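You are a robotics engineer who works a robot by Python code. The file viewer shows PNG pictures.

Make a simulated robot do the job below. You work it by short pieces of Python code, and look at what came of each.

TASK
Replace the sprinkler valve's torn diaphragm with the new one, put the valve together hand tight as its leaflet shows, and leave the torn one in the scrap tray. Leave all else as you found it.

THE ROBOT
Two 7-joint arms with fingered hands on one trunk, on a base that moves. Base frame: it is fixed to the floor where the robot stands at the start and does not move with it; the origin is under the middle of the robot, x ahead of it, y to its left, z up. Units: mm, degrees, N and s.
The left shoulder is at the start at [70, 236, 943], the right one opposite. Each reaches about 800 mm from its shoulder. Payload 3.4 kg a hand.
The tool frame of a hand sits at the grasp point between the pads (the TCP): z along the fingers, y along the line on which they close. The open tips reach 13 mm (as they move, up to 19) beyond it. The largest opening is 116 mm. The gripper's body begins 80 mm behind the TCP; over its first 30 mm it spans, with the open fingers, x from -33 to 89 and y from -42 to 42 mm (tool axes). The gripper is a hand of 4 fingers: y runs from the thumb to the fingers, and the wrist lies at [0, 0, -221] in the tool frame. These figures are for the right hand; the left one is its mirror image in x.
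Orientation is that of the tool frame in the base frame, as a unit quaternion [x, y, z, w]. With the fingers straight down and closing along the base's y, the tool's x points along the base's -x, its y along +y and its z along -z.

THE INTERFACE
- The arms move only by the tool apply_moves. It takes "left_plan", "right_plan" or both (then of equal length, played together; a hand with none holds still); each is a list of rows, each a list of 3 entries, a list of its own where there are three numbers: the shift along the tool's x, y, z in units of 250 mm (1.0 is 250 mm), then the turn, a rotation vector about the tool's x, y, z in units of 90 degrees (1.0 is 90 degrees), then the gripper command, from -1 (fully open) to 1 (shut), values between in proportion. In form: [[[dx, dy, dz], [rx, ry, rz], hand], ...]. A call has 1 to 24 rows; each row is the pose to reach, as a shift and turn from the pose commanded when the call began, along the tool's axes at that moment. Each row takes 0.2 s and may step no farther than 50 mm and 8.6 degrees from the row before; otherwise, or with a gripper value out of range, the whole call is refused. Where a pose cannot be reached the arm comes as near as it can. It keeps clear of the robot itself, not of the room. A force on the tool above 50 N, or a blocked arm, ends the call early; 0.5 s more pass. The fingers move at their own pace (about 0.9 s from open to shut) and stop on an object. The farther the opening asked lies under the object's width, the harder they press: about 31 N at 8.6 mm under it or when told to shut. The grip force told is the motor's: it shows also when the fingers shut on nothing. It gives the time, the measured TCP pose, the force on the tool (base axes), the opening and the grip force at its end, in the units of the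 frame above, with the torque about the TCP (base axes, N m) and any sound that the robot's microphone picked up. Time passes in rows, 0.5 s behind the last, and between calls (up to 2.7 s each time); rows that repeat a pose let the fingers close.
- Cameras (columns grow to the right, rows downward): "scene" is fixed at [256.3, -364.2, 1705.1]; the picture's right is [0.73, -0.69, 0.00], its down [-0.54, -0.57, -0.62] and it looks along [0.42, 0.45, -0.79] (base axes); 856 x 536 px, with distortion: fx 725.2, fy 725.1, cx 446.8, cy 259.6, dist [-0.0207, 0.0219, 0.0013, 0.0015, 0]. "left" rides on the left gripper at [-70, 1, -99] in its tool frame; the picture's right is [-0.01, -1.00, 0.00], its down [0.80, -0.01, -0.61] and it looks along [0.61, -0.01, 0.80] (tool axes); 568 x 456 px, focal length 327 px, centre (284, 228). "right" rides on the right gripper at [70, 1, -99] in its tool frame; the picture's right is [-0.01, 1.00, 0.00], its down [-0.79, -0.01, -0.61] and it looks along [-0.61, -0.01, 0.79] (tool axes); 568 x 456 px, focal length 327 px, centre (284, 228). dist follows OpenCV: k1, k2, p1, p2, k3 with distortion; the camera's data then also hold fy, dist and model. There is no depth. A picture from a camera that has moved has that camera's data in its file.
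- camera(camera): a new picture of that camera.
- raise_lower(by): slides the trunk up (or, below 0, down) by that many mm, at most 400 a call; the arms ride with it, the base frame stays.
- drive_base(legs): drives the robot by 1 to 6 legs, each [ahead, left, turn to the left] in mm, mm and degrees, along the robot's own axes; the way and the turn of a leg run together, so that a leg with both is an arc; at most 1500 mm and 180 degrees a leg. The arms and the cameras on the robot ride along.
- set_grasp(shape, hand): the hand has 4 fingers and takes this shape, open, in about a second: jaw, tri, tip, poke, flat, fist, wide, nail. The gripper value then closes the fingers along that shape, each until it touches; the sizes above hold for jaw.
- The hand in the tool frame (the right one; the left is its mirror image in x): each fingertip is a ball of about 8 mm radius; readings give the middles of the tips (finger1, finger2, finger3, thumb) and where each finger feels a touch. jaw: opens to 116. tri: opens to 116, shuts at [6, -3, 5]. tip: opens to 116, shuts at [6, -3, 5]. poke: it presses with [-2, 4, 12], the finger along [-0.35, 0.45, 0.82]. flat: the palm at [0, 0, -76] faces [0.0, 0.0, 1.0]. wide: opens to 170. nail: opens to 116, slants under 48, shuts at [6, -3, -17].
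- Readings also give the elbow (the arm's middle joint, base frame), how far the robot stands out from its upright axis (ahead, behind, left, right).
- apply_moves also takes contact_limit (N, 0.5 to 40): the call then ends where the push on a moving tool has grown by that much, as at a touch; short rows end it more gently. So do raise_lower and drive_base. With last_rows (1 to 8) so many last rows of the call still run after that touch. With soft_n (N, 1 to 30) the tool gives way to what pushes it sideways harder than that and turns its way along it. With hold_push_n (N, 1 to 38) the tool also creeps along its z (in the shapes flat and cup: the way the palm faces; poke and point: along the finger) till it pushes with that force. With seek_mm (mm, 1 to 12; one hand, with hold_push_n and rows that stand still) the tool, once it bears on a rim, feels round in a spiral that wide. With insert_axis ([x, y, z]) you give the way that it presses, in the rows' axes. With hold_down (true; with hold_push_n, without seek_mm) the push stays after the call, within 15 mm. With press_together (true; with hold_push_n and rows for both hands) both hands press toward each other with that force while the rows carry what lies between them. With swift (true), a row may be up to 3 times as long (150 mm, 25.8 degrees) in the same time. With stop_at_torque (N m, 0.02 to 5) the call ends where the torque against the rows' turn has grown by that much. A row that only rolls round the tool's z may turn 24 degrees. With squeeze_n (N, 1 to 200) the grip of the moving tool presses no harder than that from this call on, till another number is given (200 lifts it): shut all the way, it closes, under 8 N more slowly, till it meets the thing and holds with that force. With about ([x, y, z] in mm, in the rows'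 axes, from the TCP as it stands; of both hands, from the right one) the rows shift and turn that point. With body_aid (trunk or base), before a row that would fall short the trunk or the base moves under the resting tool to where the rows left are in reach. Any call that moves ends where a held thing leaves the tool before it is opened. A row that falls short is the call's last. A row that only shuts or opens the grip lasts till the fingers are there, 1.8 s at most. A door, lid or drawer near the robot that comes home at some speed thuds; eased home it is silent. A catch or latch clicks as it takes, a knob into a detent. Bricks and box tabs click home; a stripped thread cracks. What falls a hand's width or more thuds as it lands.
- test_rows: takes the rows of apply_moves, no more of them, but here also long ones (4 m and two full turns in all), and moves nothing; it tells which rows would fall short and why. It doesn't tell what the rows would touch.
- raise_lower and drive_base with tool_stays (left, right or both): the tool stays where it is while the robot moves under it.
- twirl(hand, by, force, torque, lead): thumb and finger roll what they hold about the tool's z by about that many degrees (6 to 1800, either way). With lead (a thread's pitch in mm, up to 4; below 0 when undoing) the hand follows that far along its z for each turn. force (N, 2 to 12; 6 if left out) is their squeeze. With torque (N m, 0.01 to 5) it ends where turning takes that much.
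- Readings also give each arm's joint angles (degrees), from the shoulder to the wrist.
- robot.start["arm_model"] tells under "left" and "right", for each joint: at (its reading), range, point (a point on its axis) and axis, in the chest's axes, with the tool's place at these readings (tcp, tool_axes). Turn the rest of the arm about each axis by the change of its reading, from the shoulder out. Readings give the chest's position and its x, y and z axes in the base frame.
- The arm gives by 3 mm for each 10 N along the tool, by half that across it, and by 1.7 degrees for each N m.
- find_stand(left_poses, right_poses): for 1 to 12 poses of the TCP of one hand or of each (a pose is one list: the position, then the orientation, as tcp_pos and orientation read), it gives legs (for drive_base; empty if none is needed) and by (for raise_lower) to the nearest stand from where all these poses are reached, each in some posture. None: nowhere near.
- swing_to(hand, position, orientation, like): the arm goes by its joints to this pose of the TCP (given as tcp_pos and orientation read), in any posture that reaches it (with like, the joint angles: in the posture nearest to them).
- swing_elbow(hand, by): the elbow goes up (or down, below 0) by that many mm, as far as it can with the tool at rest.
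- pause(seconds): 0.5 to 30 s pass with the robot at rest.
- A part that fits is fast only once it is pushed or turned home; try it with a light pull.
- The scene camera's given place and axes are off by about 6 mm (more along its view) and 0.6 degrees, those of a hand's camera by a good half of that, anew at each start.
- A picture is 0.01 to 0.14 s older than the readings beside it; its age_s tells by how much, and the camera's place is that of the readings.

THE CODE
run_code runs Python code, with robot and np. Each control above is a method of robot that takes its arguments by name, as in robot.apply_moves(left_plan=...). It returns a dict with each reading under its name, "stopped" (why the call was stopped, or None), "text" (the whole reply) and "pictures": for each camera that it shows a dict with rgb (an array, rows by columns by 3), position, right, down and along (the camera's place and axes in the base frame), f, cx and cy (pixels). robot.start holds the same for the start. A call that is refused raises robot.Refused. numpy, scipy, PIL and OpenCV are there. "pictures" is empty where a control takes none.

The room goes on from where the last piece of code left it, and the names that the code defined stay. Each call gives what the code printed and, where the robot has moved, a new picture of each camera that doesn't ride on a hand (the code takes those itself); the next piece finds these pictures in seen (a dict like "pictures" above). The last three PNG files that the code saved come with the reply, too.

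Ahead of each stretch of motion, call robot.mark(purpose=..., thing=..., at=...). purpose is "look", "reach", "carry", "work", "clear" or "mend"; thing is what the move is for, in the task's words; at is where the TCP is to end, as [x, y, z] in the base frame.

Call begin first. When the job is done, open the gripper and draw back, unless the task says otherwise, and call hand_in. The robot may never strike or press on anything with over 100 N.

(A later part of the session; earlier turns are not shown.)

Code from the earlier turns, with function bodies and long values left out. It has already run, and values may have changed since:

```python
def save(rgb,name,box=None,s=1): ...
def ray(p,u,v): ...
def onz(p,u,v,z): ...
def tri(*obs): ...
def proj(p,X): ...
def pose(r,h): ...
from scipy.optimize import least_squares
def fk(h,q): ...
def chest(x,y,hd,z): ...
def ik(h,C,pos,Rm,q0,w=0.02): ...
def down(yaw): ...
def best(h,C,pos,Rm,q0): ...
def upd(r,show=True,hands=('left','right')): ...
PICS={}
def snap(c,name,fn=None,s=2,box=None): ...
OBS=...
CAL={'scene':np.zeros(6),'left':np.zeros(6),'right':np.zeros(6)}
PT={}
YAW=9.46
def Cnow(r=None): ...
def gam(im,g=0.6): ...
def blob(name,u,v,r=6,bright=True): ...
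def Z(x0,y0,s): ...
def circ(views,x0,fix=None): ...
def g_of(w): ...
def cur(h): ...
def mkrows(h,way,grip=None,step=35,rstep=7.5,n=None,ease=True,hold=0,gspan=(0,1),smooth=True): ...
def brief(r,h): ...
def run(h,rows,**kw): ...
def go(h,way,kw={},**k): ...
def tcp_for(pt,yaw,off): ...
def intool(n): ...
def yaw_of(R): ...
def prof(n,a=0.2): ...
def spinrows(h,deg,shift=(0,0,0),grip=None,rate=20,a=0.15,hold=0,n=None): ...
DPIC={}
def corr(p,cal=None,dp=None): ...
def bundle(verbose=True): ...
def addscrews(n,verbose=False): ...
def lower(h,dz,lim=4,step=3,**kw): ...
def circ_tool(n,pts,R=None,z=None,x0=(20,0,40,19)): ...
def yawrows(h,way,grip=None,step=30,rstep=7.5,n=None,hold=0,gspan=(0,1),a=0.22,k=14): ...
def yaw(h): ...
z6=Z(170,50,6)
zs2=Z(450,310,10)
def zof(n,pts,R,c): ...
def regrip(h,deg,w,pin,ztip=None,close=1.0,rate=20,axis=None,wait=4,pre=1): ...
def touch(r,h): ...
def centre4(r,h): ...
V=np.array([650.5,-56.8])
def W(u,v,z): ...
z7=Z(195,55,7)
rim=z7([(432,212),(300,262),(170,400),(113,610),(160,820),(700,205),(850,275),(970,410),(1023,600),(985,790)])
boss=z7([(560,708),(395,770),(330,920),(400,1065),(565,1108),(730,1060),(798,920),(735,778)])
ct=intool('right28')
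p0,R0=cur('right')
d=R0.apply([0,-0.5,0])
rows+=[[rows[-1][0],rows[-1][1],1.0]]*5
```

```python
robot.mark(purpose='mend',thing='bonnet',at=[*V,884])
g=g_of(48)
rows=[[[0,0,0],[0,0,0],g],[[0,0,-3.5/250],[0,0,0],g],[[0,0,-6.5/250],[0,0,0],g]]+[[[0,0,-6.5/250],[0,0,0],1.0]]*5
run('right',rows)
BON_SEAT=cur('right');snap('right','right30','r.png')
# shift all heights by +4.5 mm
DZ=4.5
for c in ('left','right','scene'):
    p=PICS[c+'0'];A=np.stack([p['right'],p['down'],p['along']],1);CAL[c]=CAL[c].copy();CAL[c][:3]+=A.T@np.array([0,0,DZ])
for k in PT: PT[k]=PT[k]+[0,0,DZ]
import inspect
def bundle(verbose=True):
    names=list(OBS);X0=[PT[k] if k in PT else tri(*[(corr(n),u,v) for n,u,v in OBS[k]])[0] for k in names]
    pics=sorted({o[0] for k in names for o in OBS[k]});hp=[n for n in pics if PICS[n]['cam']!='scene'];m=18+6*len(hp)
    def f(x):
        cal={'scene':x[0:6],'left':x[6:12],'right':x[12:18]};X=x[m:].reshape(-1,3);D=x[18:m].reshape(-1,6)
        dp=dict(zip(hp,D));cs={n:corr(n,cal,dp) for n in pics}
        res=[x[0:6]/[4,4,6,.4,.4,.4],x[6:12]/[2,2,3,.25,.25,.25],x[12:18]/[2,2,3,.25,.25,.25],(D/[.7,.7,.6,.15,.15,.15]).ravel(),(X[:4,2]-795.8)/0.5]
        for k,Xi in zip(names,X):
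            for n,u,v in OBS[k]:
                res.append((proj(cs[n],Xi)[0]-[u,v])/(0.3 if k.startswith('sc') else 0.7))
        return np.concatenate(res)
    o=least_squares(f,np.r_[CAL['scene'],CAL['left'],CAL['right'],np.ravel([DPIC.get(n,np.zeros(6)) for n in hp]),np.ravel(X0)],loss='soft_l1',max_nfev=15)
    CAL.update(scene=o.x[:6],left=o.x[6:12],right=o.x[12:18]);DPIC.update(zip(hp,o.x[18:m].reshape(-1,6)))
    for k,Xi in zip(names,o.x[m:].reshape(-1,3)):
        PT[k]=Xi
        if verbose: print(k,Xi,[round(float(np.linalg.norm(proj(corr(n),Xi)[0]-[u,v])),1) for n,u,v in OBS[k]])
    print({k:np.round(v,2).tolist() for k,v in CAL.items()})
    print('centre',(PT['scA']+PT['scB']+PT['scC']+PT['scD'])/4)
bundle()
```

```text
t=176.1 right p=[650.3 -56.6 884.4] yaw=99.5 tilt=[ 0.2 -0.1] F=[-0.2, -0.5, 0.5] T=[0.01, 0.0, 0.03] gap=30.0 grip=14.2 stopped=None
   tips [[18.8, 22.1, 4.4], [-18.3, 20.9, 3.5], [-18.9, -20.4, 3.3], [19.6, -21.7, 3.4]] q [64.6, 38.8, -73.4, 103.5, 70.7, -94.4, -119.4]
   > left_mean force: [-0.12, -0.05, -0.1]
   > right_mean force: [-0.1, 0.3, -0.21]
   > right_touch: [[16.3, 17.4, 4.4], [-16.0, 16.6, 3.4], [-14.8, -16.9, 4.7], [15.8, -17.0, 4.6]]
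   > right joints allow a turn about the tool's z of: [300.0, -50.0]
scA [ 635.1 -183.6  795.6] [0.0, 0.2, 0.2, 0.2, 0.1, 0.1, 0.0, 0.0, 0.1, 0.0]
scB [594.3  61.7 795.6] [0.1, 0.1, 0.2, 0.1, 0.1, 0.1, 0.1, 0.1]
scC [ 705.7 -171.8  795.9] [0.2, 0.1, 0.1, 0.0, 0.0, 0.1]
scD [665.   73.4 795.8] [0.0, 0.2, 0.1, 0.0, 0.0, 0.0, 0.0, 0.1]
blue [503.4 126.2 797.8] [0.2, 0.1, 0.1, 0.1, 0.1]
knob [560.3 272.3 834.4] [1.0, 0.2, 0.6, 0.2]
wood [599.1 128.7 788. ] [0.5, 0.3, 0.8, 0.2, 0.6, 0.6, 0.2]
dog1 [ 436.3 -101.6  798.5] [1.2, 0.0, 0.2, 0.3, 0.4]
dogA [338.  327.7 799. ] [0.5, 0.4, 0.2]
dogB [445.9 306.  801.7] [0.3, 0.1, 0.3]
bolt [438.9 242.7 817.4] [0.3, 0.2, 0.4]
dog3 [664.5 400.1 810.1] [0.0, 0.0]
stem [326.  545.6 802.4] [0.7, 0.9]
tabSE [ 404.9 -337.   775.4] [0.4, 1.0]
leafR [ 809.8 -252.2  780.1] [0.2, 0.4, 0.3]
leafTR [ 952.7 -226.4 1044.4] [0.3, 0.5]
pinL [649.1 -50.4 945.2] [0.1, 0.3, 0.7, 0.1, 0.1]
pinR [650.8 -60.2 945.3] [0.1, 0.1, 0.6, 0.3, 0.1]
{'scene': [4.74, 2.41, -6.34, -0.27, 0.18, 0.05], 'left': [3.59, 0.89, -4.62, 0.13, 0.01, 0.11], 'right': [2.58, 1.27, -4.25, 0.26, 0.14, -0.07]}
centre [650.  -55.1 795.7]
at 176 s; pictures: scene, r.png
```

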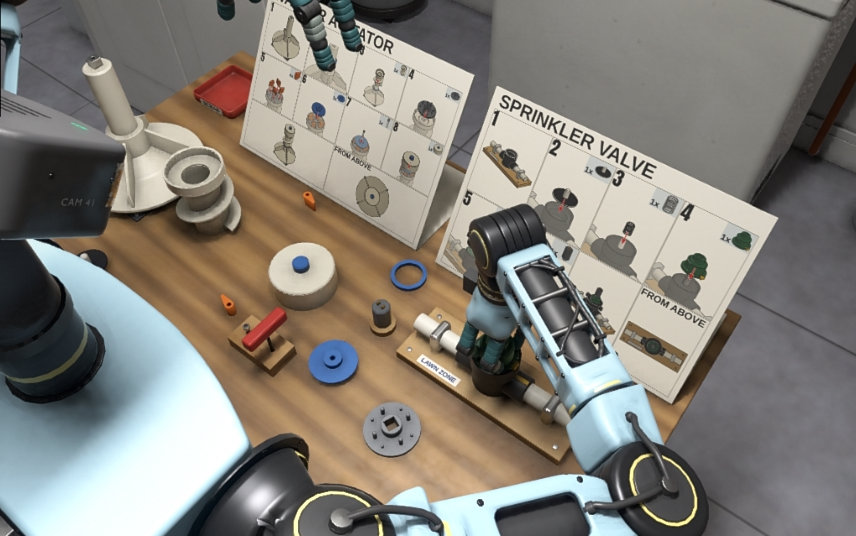

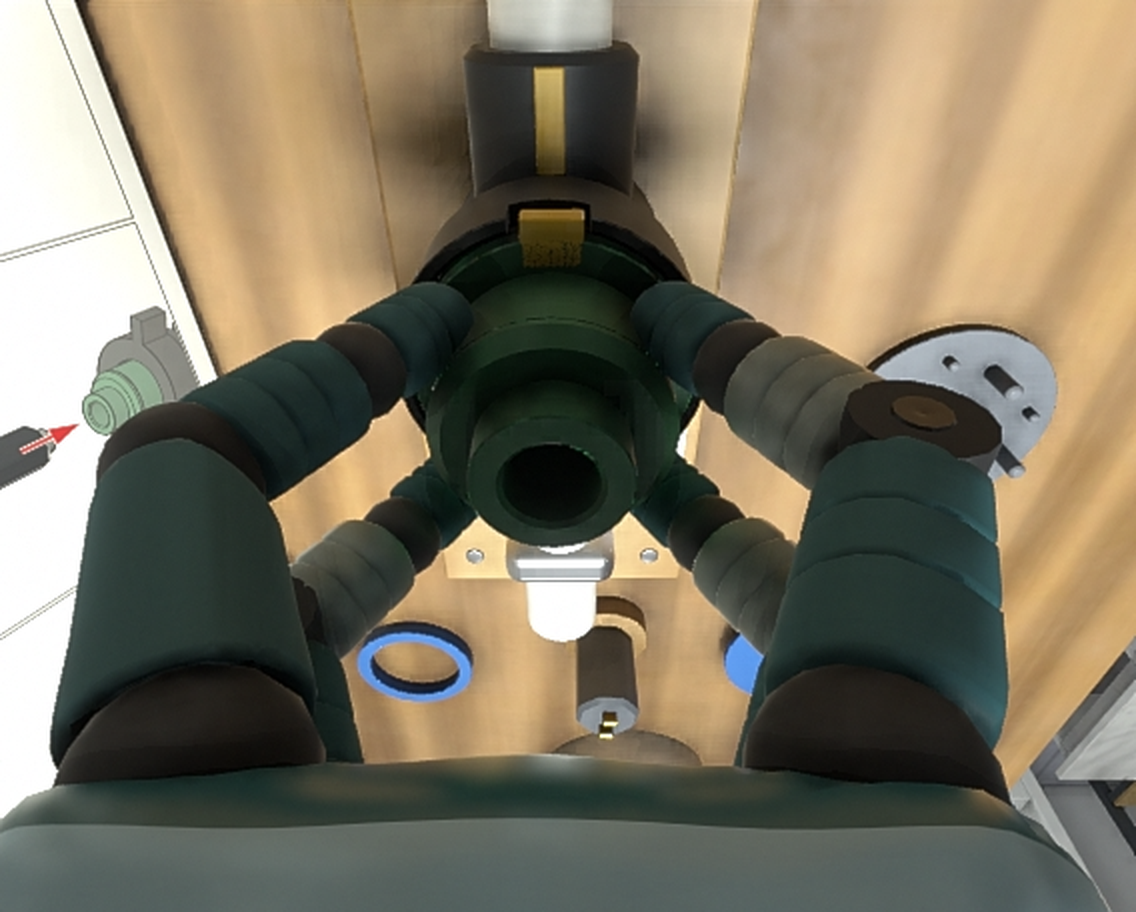

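```python
robot.mark(purpose='carry',thing='bonnet',at=W(500,-205,804).tolist())
r=lower('right',50,lim=8,step=5)
snap('right','right31','r.png');save(gam(snap('scene','scene31')['rgb'],.5),'b.png',(450,290,550,410),9)
```

```text
t=178.6 right p=[649.4 -56.5 932.7] yaw=99.5 tilt=[ 0.2 -0.1] F=[0.2, 0.2, -0.3] T=[0.04, 0.02, 0.03] gap=29.9 grip=14.4 stopped=None
   tips [[18.8, 22.1, 4.4], [-18.3, 20.9, 3.5], [-18.9, -20.4, 3.3], [19.6, -21.7, 3.4]] q [68.8, 38.8, -69.8, 105.2, 75.4, -100.1, -118.2]
   > right_touch: [[15.3, 18.8, 4.1], [-15.2, 16.2, 4.0], [-14.8, -17.1, 3.2], [17.0, -16.1, 4.0]]
   > right joints allow a turn about the tool's z of: [290.0, -50.0]
at 179 s; pictures: scene, r.png, b.png
```

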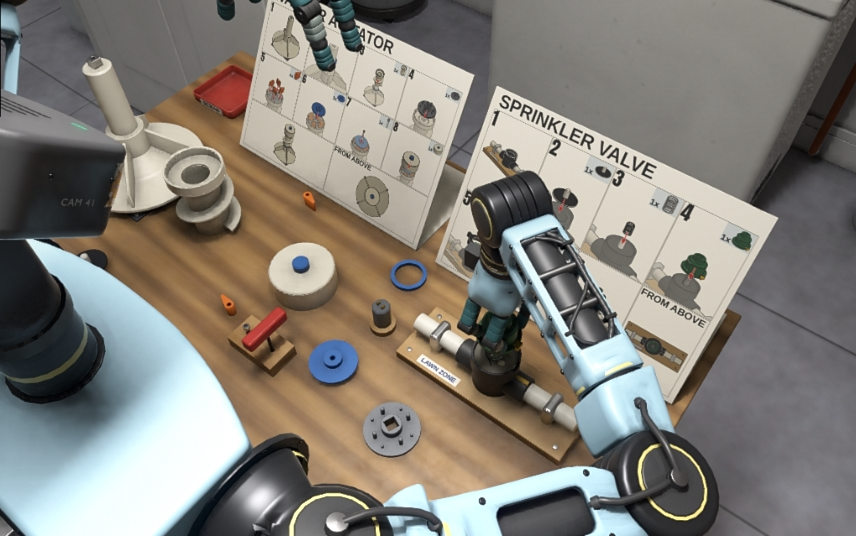

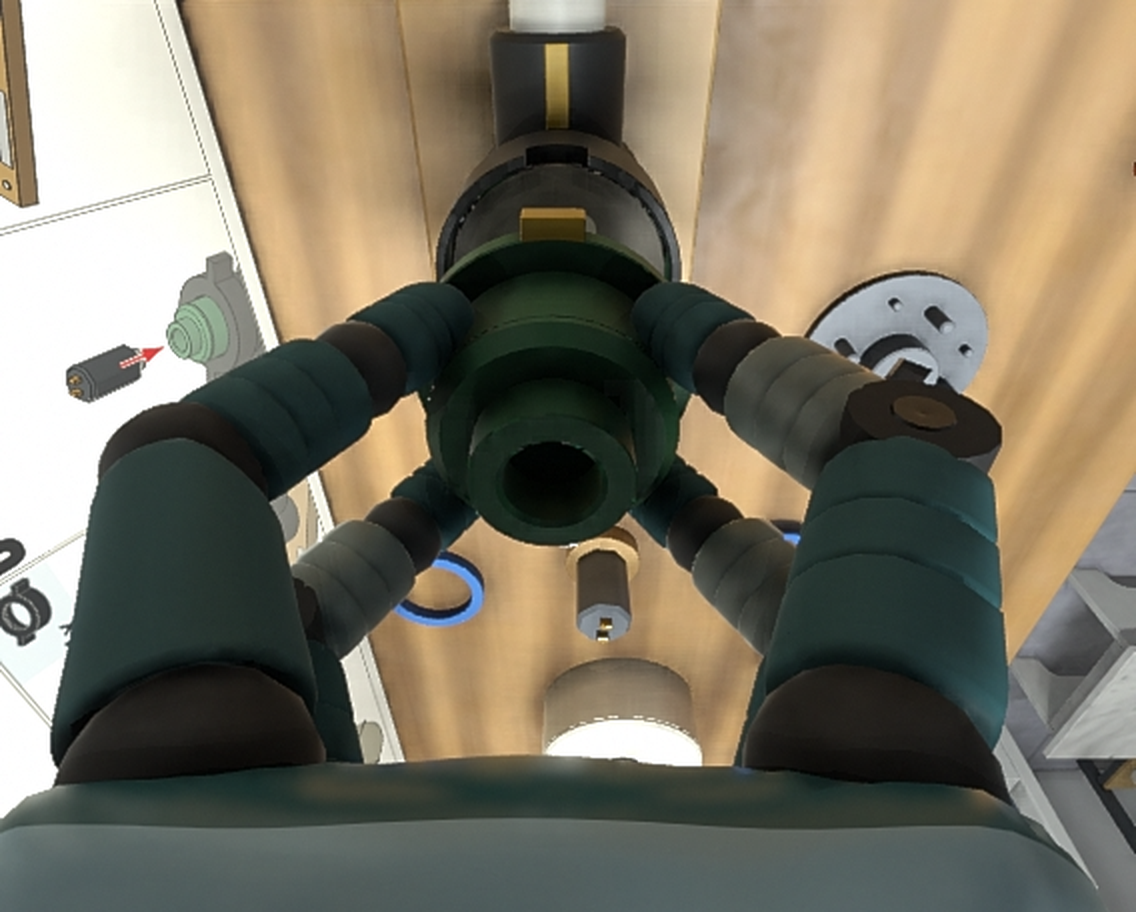

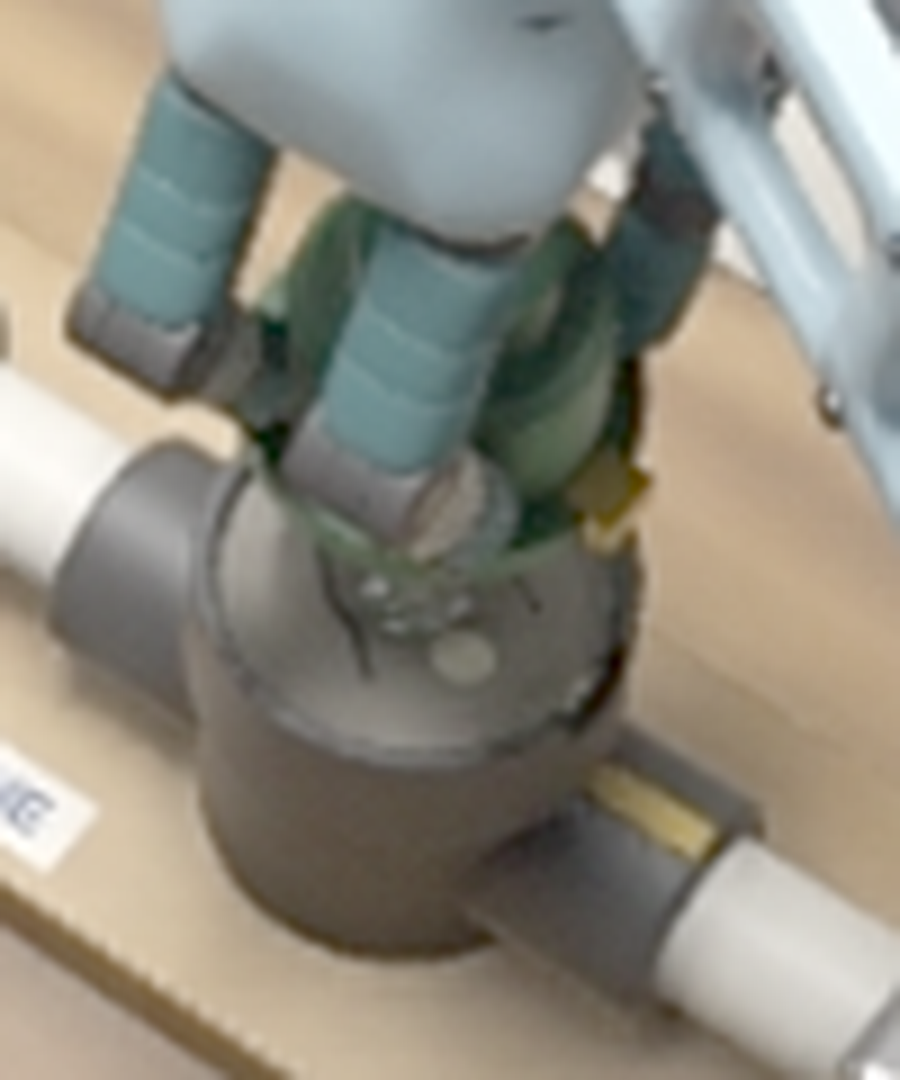

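```python
p0,_=cur('right')
run('right',yawrows('right',[(p0+[0,0,8],0),(W(520,-200,935),0),(W(500,-205,870),0),(W(500,-205,818),0)],step=28))
r=lower('right',-24,lim=3)
BON_PARK=cur('right');snap('right','right32')
if r['stopped']:
    robot.mark(purpose='clear',thing='bonnet',at=(BON_PARK[0]+[0,0,60]).tolist())
    run('right',[[[0,0,0],[0,0,0],g_of(52)]]*2)
    snap('right','right33','r.png')
save(gam(snap('scene','scene33')['rgb'],.5),'b.png',(450,310,550,410),10)
```

```text
t=181.5 right p=[ 527.3 -119.7  819.2] yaw=99.4 tilt=[-0.1  0.1] F=[0.3, 0.6, -0.1] T=[0.03, 0.02, -0.04] gap=29.3 grip=14.0 stopped=None
   tips [[18.8, 22.1, 4.4], [-18.5, 20.2, 3.6], [-18.8, -20.2, 4.3], [19.6, -21.7, 3.4]] q [50.2, 58.5, -79.1, 130.4, 59.3, -85.4, -109.2]
   > right_touch: [[15.4, 17.7, 4.1], [-14.8, 16.2, 4.9], [-13.9, -17.2, 3.5], [18.0, -17.4, 4.2]]
   > right joints allow a turn about the tool's z of: [310.0, -60.0]
t=183.6 right p=[ 529.2 -119.1  802.1] yaw=99.4 tilt=[-0.1  0.1] F=[-1.1, -0.3, 0.1] T=[0.03, 0.01, 0.02] gap=29.2 grip=17.2 stopped=stopped in row 8 (right hand): the force on the tool changed by as much as was asked; the commanded pose now lies on the row's line, as far along as the tool got
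   tips [[18.8, 22.1, 4.4], [-18.5, 20.2, 3.6], [-18.8, -20.2, 4.3], [19.6, -21.7, 3.4]] q [48.7, 57.5, -80.4, 128.0, 57.1, -83.5, -109.8]
   > right_touch: [[16.3, 17.9, 4.0], [-15.2, 16.7, 4.7], [-13.8, -17.0, 3.5], [16.5, -18.3, 3.7]]
   > right joints allow a turn about the tool's z of: [320.0, -60.0]
   > stopped in row 8 (right hand): the force on the tool changed by as much as was asked; the commanded pose now lies on the row's line, as far along as the tool got
t=184.9 right p=[ 526.4 -119.4  800.3] yaw=99.4 tilt=[-0.1  0.1] F=[-0.9, 0.4, -0.5] T=[-0.01, -0.01, -0.03] gap=52.2 grip=0.0 stopped=None
   tips [[19.7, 33.8, 5.0], [-18.5, 33.5, 3.5], [-19.1, -35.2, 5.2], [17.5, -33.4, 3.7]] q [48.6, 57.6, -80.4, 128.0, 57.0, -83.3, -109.8]
   > left_mean force: [-0.07, -0.05, 0.17]
   > right_mean force: [-0.02, 0.26, 0.37]
   > right joints allow a turn about the tool's z of: [320.0, -60.0]
at 185 s; pictures: scene, r.png, b.png
```

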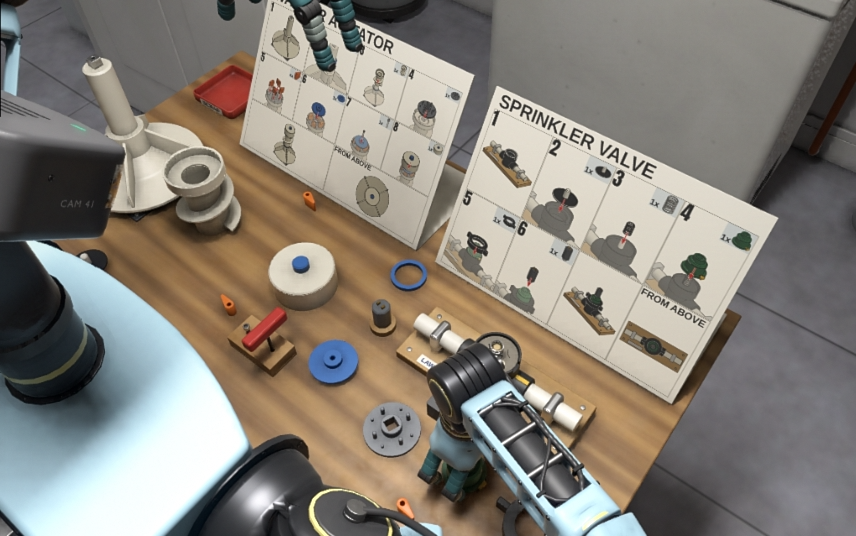

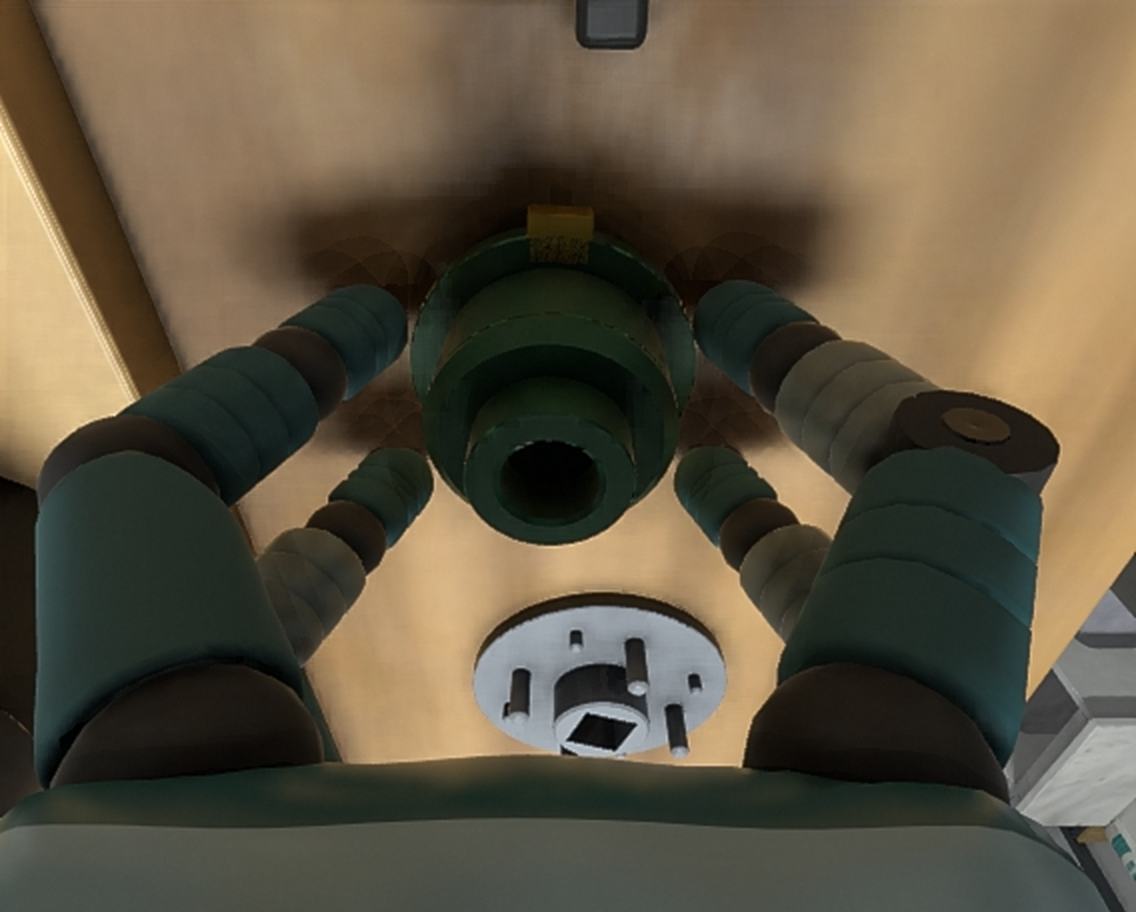

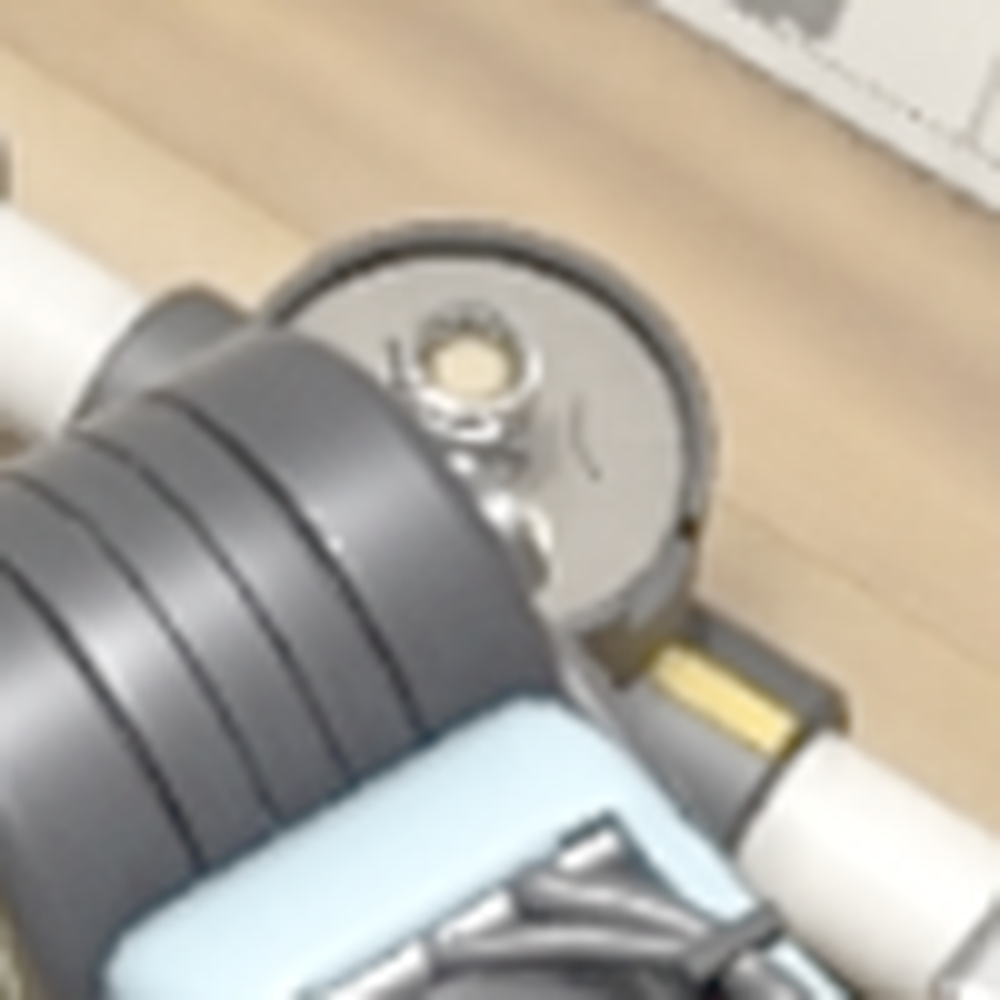

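```python
BON_PARK2=cur('right')
V=np.array([650.3,-55.8]);PIN=np.array([19.0,0,4.0])
t1=tcp_for([*V,0],YAW+90,[19,0,0])
robot.mark(purpose='reach',thing='spring',at=[t1[0],t1[1],880])
p0,_=cur('right');dy=YAW+90-yaw('right')
run('right',yawrows('right',[(p0+[0,0,60],0),(W(540,-180,925),dy),([t1[0],t1[1],935],dy),([t1[0],t1[1],912],dy)],step=30,grip=g_of(34),gspan=(0.3,0.7)))
snap('right','right34','r.png');save(gam(PICS['right34']['rgb'],.6),'a.png',(195,40,355,210),7)
save(gam(snap('scene','scene34')['rgb'],.5),'b.png',(450,310,550,410),10)
```

```text
t=187.8 right p=[647.8 -34.6 911.4] yaw=99.4 tilt=[-0.2 -0. ] F=[-0.4, -0.5, 0.1] T=[-0.02, 0.0, 0.0] gap=33.4 grip=0.0 stopped=None
   tips [[18.4, 25.3, 4.4], [-19.2, 25.4, 4.0], [-18.6, -25.0, 3.7], [18.4, -24.9, 5.1]] q [66.7, 34.9, -71.0, 102.5, 72.4, -98.9, -117.3]
   > right joints allow a turn about the tool's z of: [290.0, -50.0]
at 188 s; pictures: scene, r.png, a.png, b.png
```

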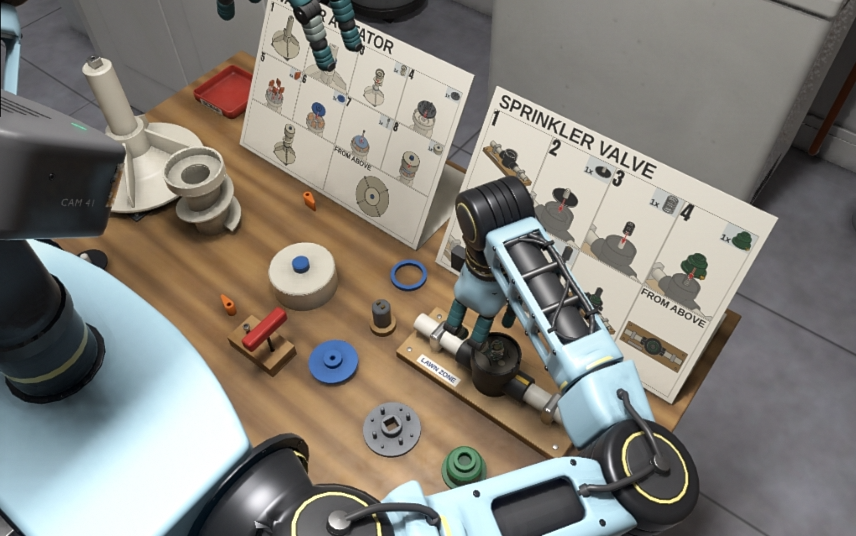

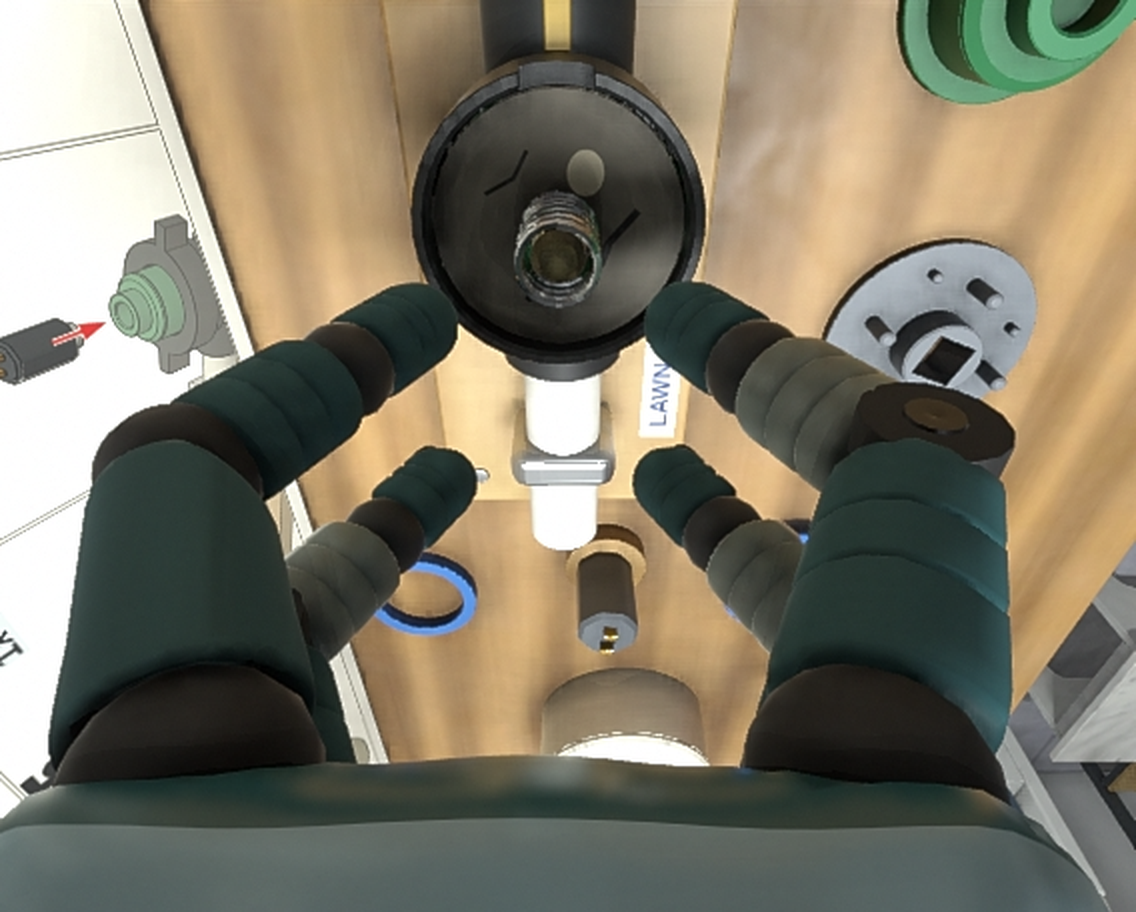

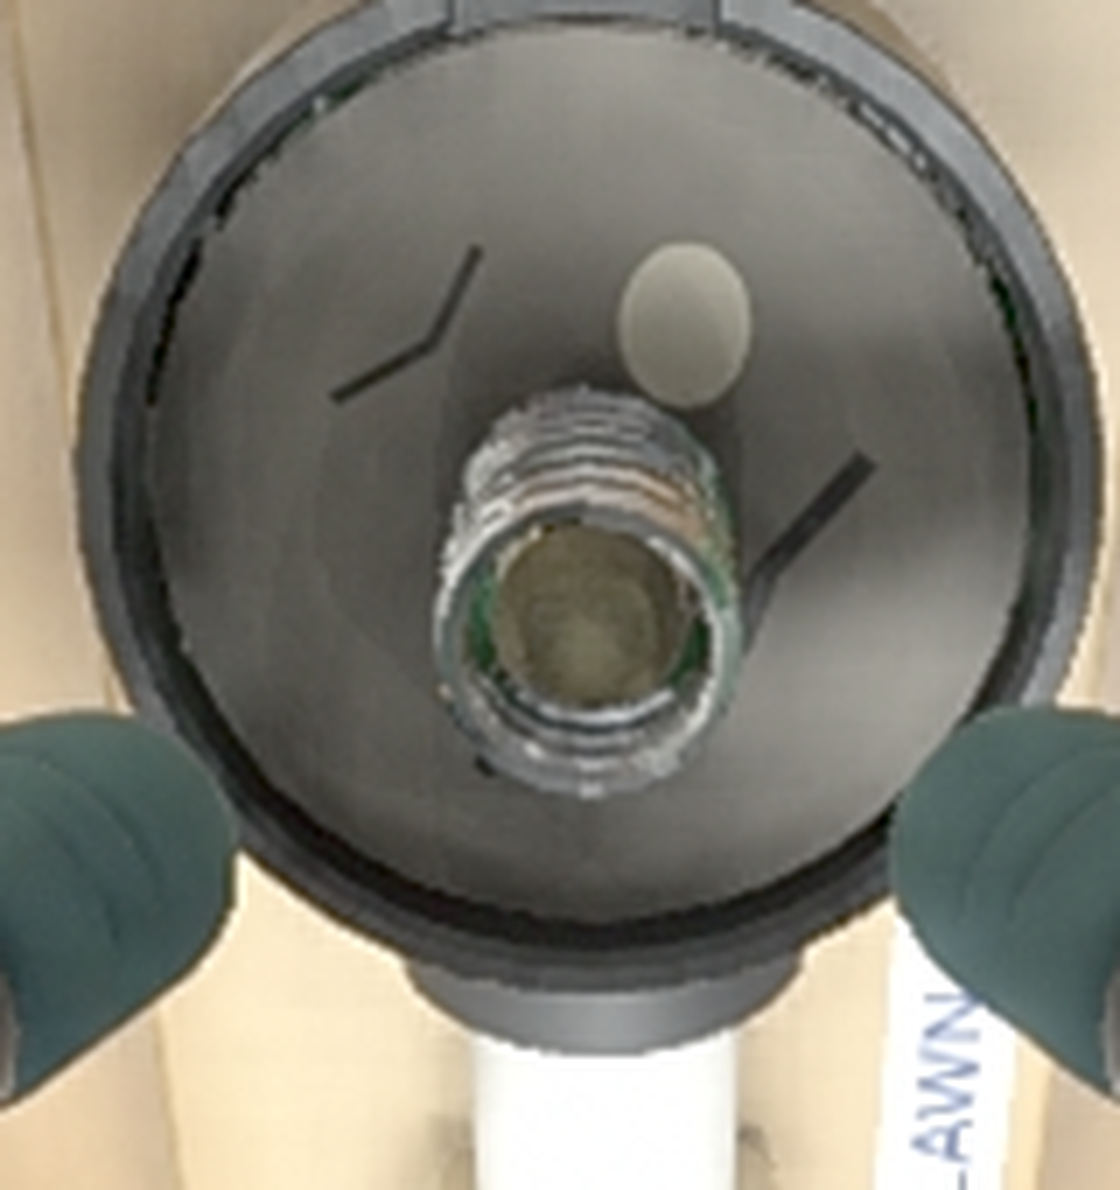

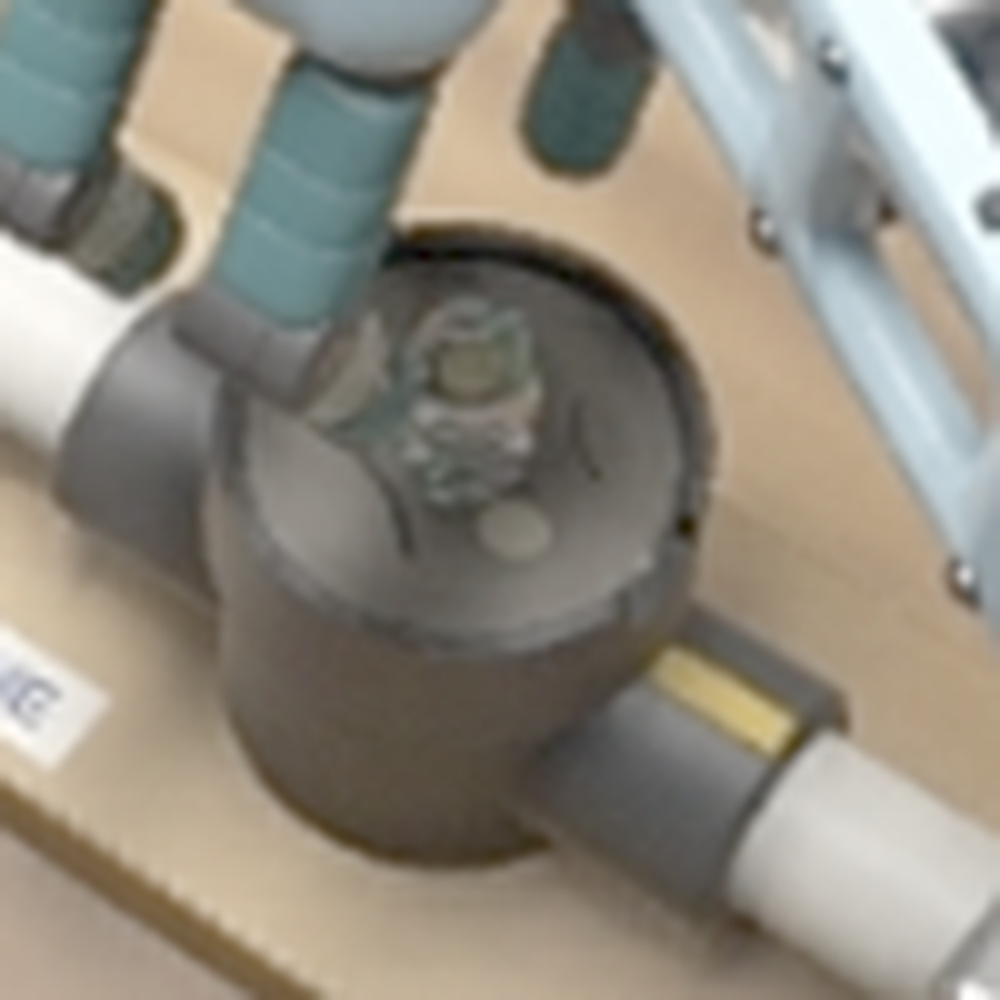

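```python
z7=Z(195,40,7)
OBS['dia_spot']=[('right34',*z7([(686,325)])[0]),('scene34',*zs2([(515,528)])[0])]
OBS['stem_old']=[('right34',*z7([(592,618)])[0]),('scene33',*zs2([(472,368)])[0])]
for k in('dia_spot','stem_old'): print(k,tri(*[(corr(n),u,v) for n,u,v in OBS.pop(k)]))
rim=z7([(350,15),(180,155),(78,470),(115,690),(300,905),(590,992),(880,905),(1060,690),(1103,470),(985,150),(830,20)])
x,e=circ_tool('right34',rim,R=33.7,x0=(19,0,48,14));print('rim',x,e)
sp=z7([(585,502),(470,555),(433,650),(480,762),(590,798),(700,755),(744,640),(700,548)])
for z in (24,28,32): print('spring top',z,circ_tool('right34',sp,z=z,x0=(19,0,28,9)))
st=z7([(590,525),(493,620),(590,710),(692,620)])
for z in (28,32,36): print('stem top',z,circ_tool('right34',st,z=z,x0=(19,0,28,6)))
print('spring bottom near',[onz(intool('right34'),*z7([(590,388)])[0],z) for z in (50,53)])
for z in (50,53): print('disc',z,circ_tool('right34',z7([(590,28),(300,130),(155,450),(300,820),(590,922),(880,810),(1030,470),(900,160)]),z=z,x0=(19,0,50,30)))
print('scene spring top',circ({'scene33':zs2([(408,365),(475,300),(542,365),(475,415)]),'right34':sp},[650,-55,885,9]))
```

```text
dia_spot (array([644.7, -70. , 862.6]), [0.1, 0.1])
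stem_old (array([648.6, -57.3, 882.8]), [0.8, 0.8])
rim [20.6  2.4 49.6] 0.18
spring top 24 (array([22.8,  2.7,  8.7]), 0.11)
spring top 28 (array([21.3,  2.7,  9. ]), 0.12)
spring top 32 (array([19.7,  2.6,  9.3]), 0.12)
stem top 28 (array([23.5,  3. ,  5.6]), 0.15)
stem top 32 (array([22. ,  2.9,  5.8]), 0.16)
stem top 36 (array([20.6,  2.8,  5.9]), 0.16)
spring bottom near [array([30.5,  2.7, 50. ]), array([29.7,  2.6, 53. ])]
disc 50 (array([21.7,  2.5, 28.9]), 0.27)
disc 53 (array([20.7,  2.4, 29.5]), 0.27)
scene spring top (array([648.7, -57. , 885.9,   8.8]), np.float64(0.24))
at 188 s; pictures: none, as the robot has not moved
```

```python
p0,R0=cur('right');d=R0.apply([1.7,2.5,0]);d[2]=0
rows=yawrows('right',[(p0+d+[0,0,-12],0),(p0+d+[0,0,-32],0)],grip=g_of(27),step=10)
rows+=[[rows[-1][0],rows[-1][1],1.0]]*6
run('right',rows,squeeze_n=8)
SPR_SEAT=cur('right');snap('right','right35','r.png');save(gam(PICS['right35']['rgb'],.6),'a.png',(195,70,355,240),7)
```

```text
t=191.2 right p=[647.7 -38.6 879.8] yaw=99.4 tilt=[-0.1  0.1] F=[-0.4, -0.3, -0.2] T=[-0.01, -0.02, 0.03] gap=8.2 grip=7.9 stopped=None
   tips [[19.2, 16.4, 4.2], [-19.0, 5.1, 5.3], [-19.4, -6.0, 5.4], [18.0, -14.7, 3.9]] q [63.7, 35.4, -72.8, 101.7, 69.4, -95.3, -118.3]
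   > left_mean force: [-0.08, 0.32, 0.05]
   > right_mean force: [0.47, 0.27, 0.49]
   > right_touch: [[18.8, 10.7, 5.2], -, -, [19.0, -7.5, 3.8]]
   > right joints allow a turn about the tool's z of: [300.0, -50.0]
at 191 s; pictures: scene, r.png, a.png
```

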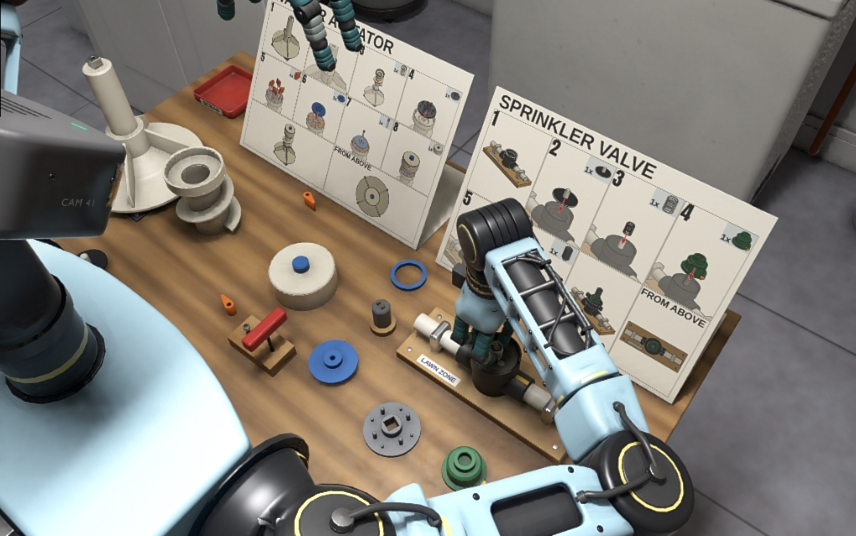

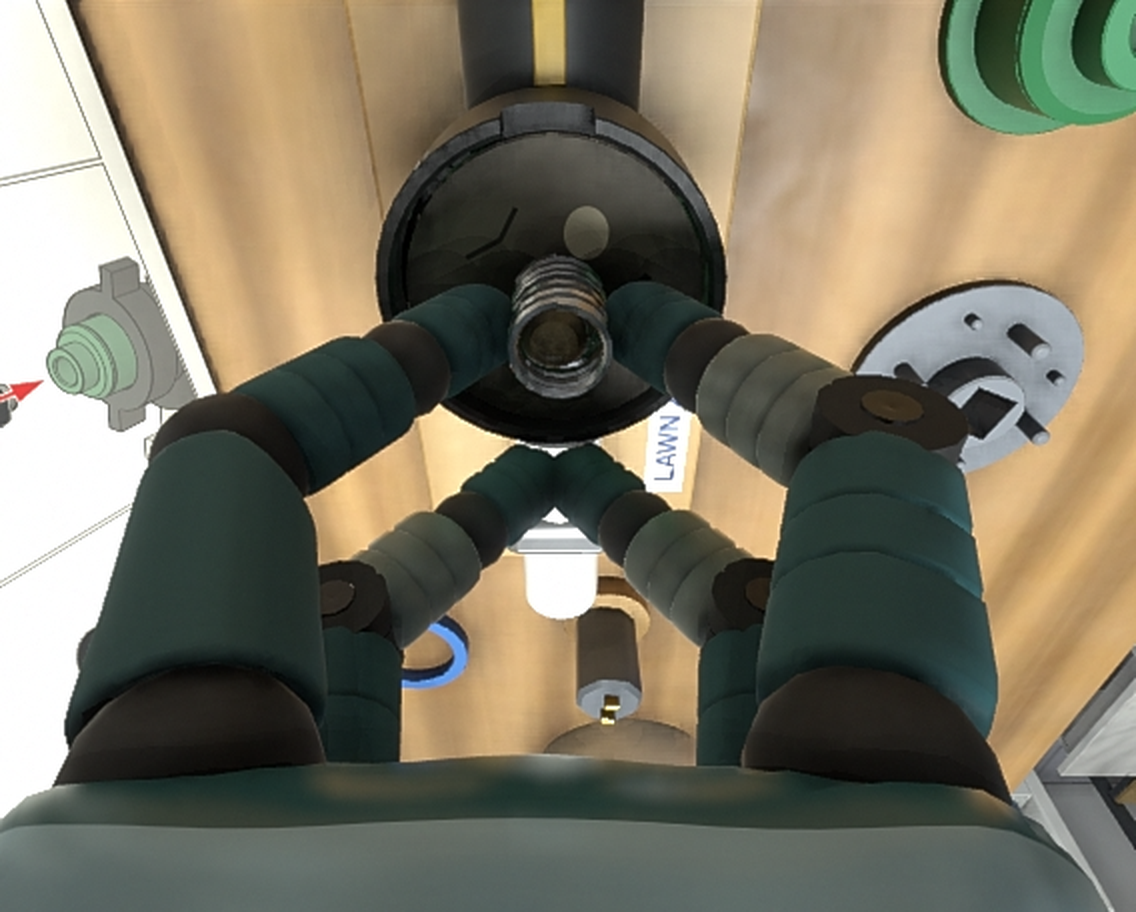

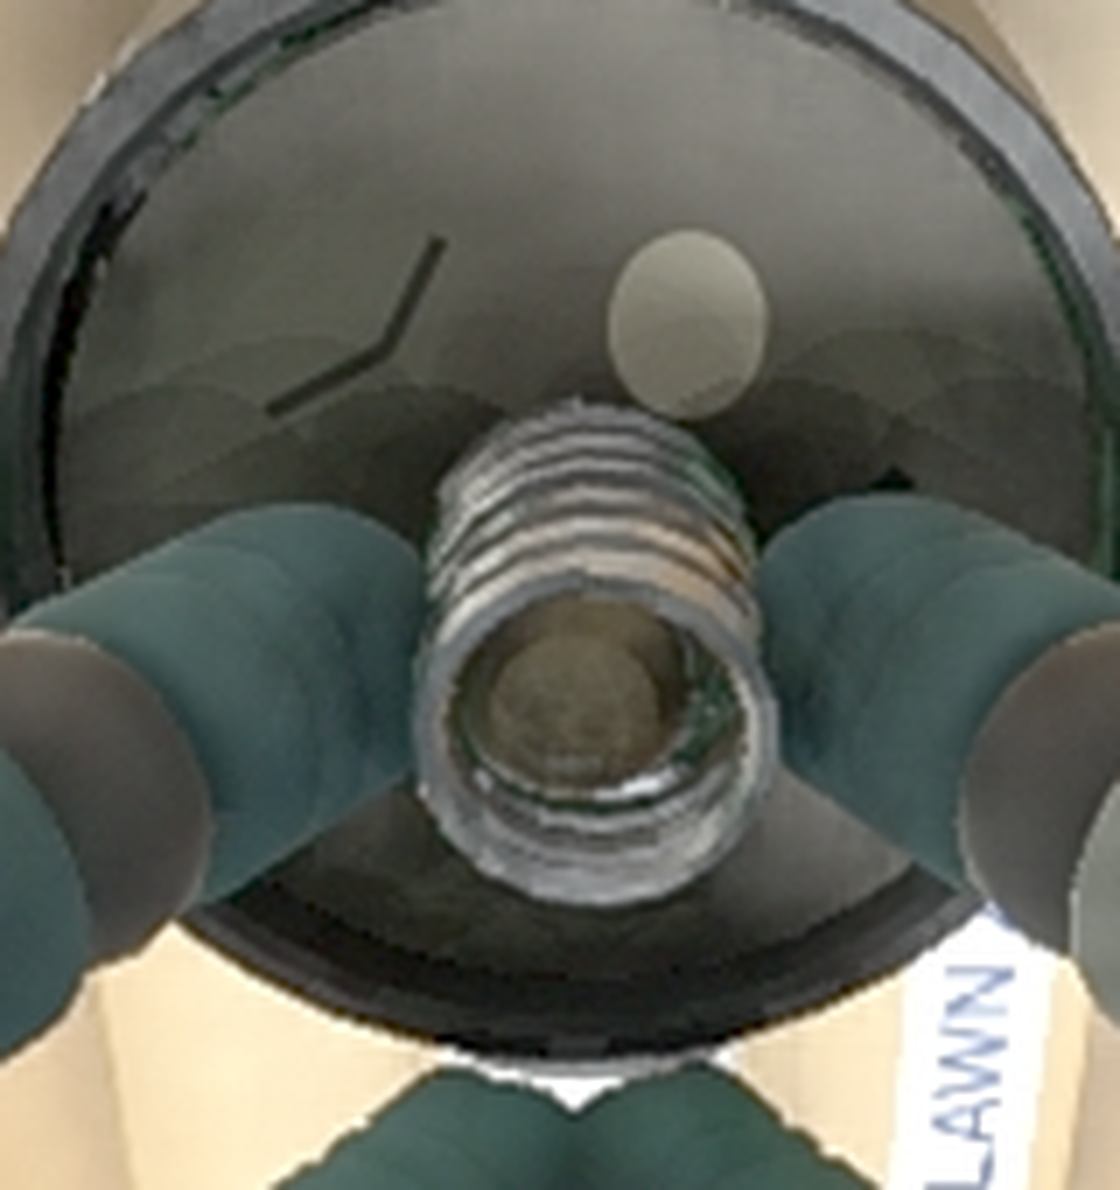

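```python
robot.mark(purpose='carry',thing='spring',at=W(545,-345,965).tolist())
rows=[[[0,-0.8*min(1,(i+1)/2)/250,-4.5*(i+1)/250],[0,0,0],1.0] for i in range(9)]
r=run('right',rows,contact_limit=5)
snap('right','right36','r.png')
def UV(p): 
    c,s_=np.cos(np.radians(YAW)),np.sin(np.radians(YAW));return np.array([p[0]*c+p[1]*s_,-p[0]*s_+p[1]*c,p[2]])
sc=corr('scene1');z3=Z(60,30,3)
for n,pt,z in [('trayL',(403,185),797),('trayF',(515,245),797),('trayFb',(515,265),777),('trayB',(518,105),797),('tabNW',(548,63),777),('leaf2L',(540,342),777),('agit base R',(428,345),790),('agit base F',(260,548),790),('auger foot',(460,612),777),('agit near',(300,278),790)]:
    print(n,UV(onz(sc,*z3([pt])[0],z)))
print('agit top',[UV(onz(sc,*z3([(103,92)])[0],z)) for z in (1000,1030,1060,1090)])
print('auger top',tri((sc,*z3([(404,412)])[0]),(corr('left1'),38,26))[0],UV(tri((sc,*z3([(404,412)])[0]),(corr('left1'),38,26))[0]))
print('leafTR',UV(PT['leafTR']),'leafR',UV(PT['leafR']),'stem',UV(PT['stem']),'robot',UV([177.2,7,0]))
save(PICS['scene1']['rgb'],'a.png',(170,40,290,140),8)
```

```text
t=193.5 right p=[647.7 -38.3 920.6] yaw=99.4 tilt=[-0.1  0.1] F=[0.7, -0.2, -0.4] T=[-0.02, -0.02, 0.01] gap=8.2 grip=7.9 stopped=None
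   tips [[19.4, 15.3, 4.8], [-19.0, 5.1, 5.3], [-19.4, -6.0, 5.4], [18.0, -14.7, 3.9]] q [67.1, 35.4, -70.0, 103.5, 73.1, -100.1, -117.0]
   > right_touch: [[19.3, 10.8, 3.1], -, -, [18.3, -8.5, 4.1]]
   > right joints allow a turn about the tool's z of: [290.0, -50.0]
trayL [795.2 665.  797. ]
trayF [798.6 561.8 797. ]
trayFb [798.6 568.5 777. ]
trayB [898.2 667.8 797. ]
tabNW [959.2 710.3 777. ]
leaf2L [758.6 501.9 777. ]
agit base R [707.4 542.4 790. ]
agit base F [537.9 490.5 790. ]
auger foot [579.8 374.5 777. ]
agit near [699.7 654.7 790. ]
agit top [array([ 615.9,  613.3, 1000. ]), array([ 597.9,  570. , 1030. ]), array([ 579.9,  526.7, 1060. ]), array([ 561.9,  483.5, 1090. ])]
auger top [527.7 486.2 906.3] [600.4 392.9 906.3]
leafTR [ 902.6 -379.9 1044.4] leafR [ 757.3 -381.9  780.1] stem [411.2 484.6 802.4] robot [175.9 -22.2   0. ]
at 193 s; pictures: scene, r.png, a.png
```

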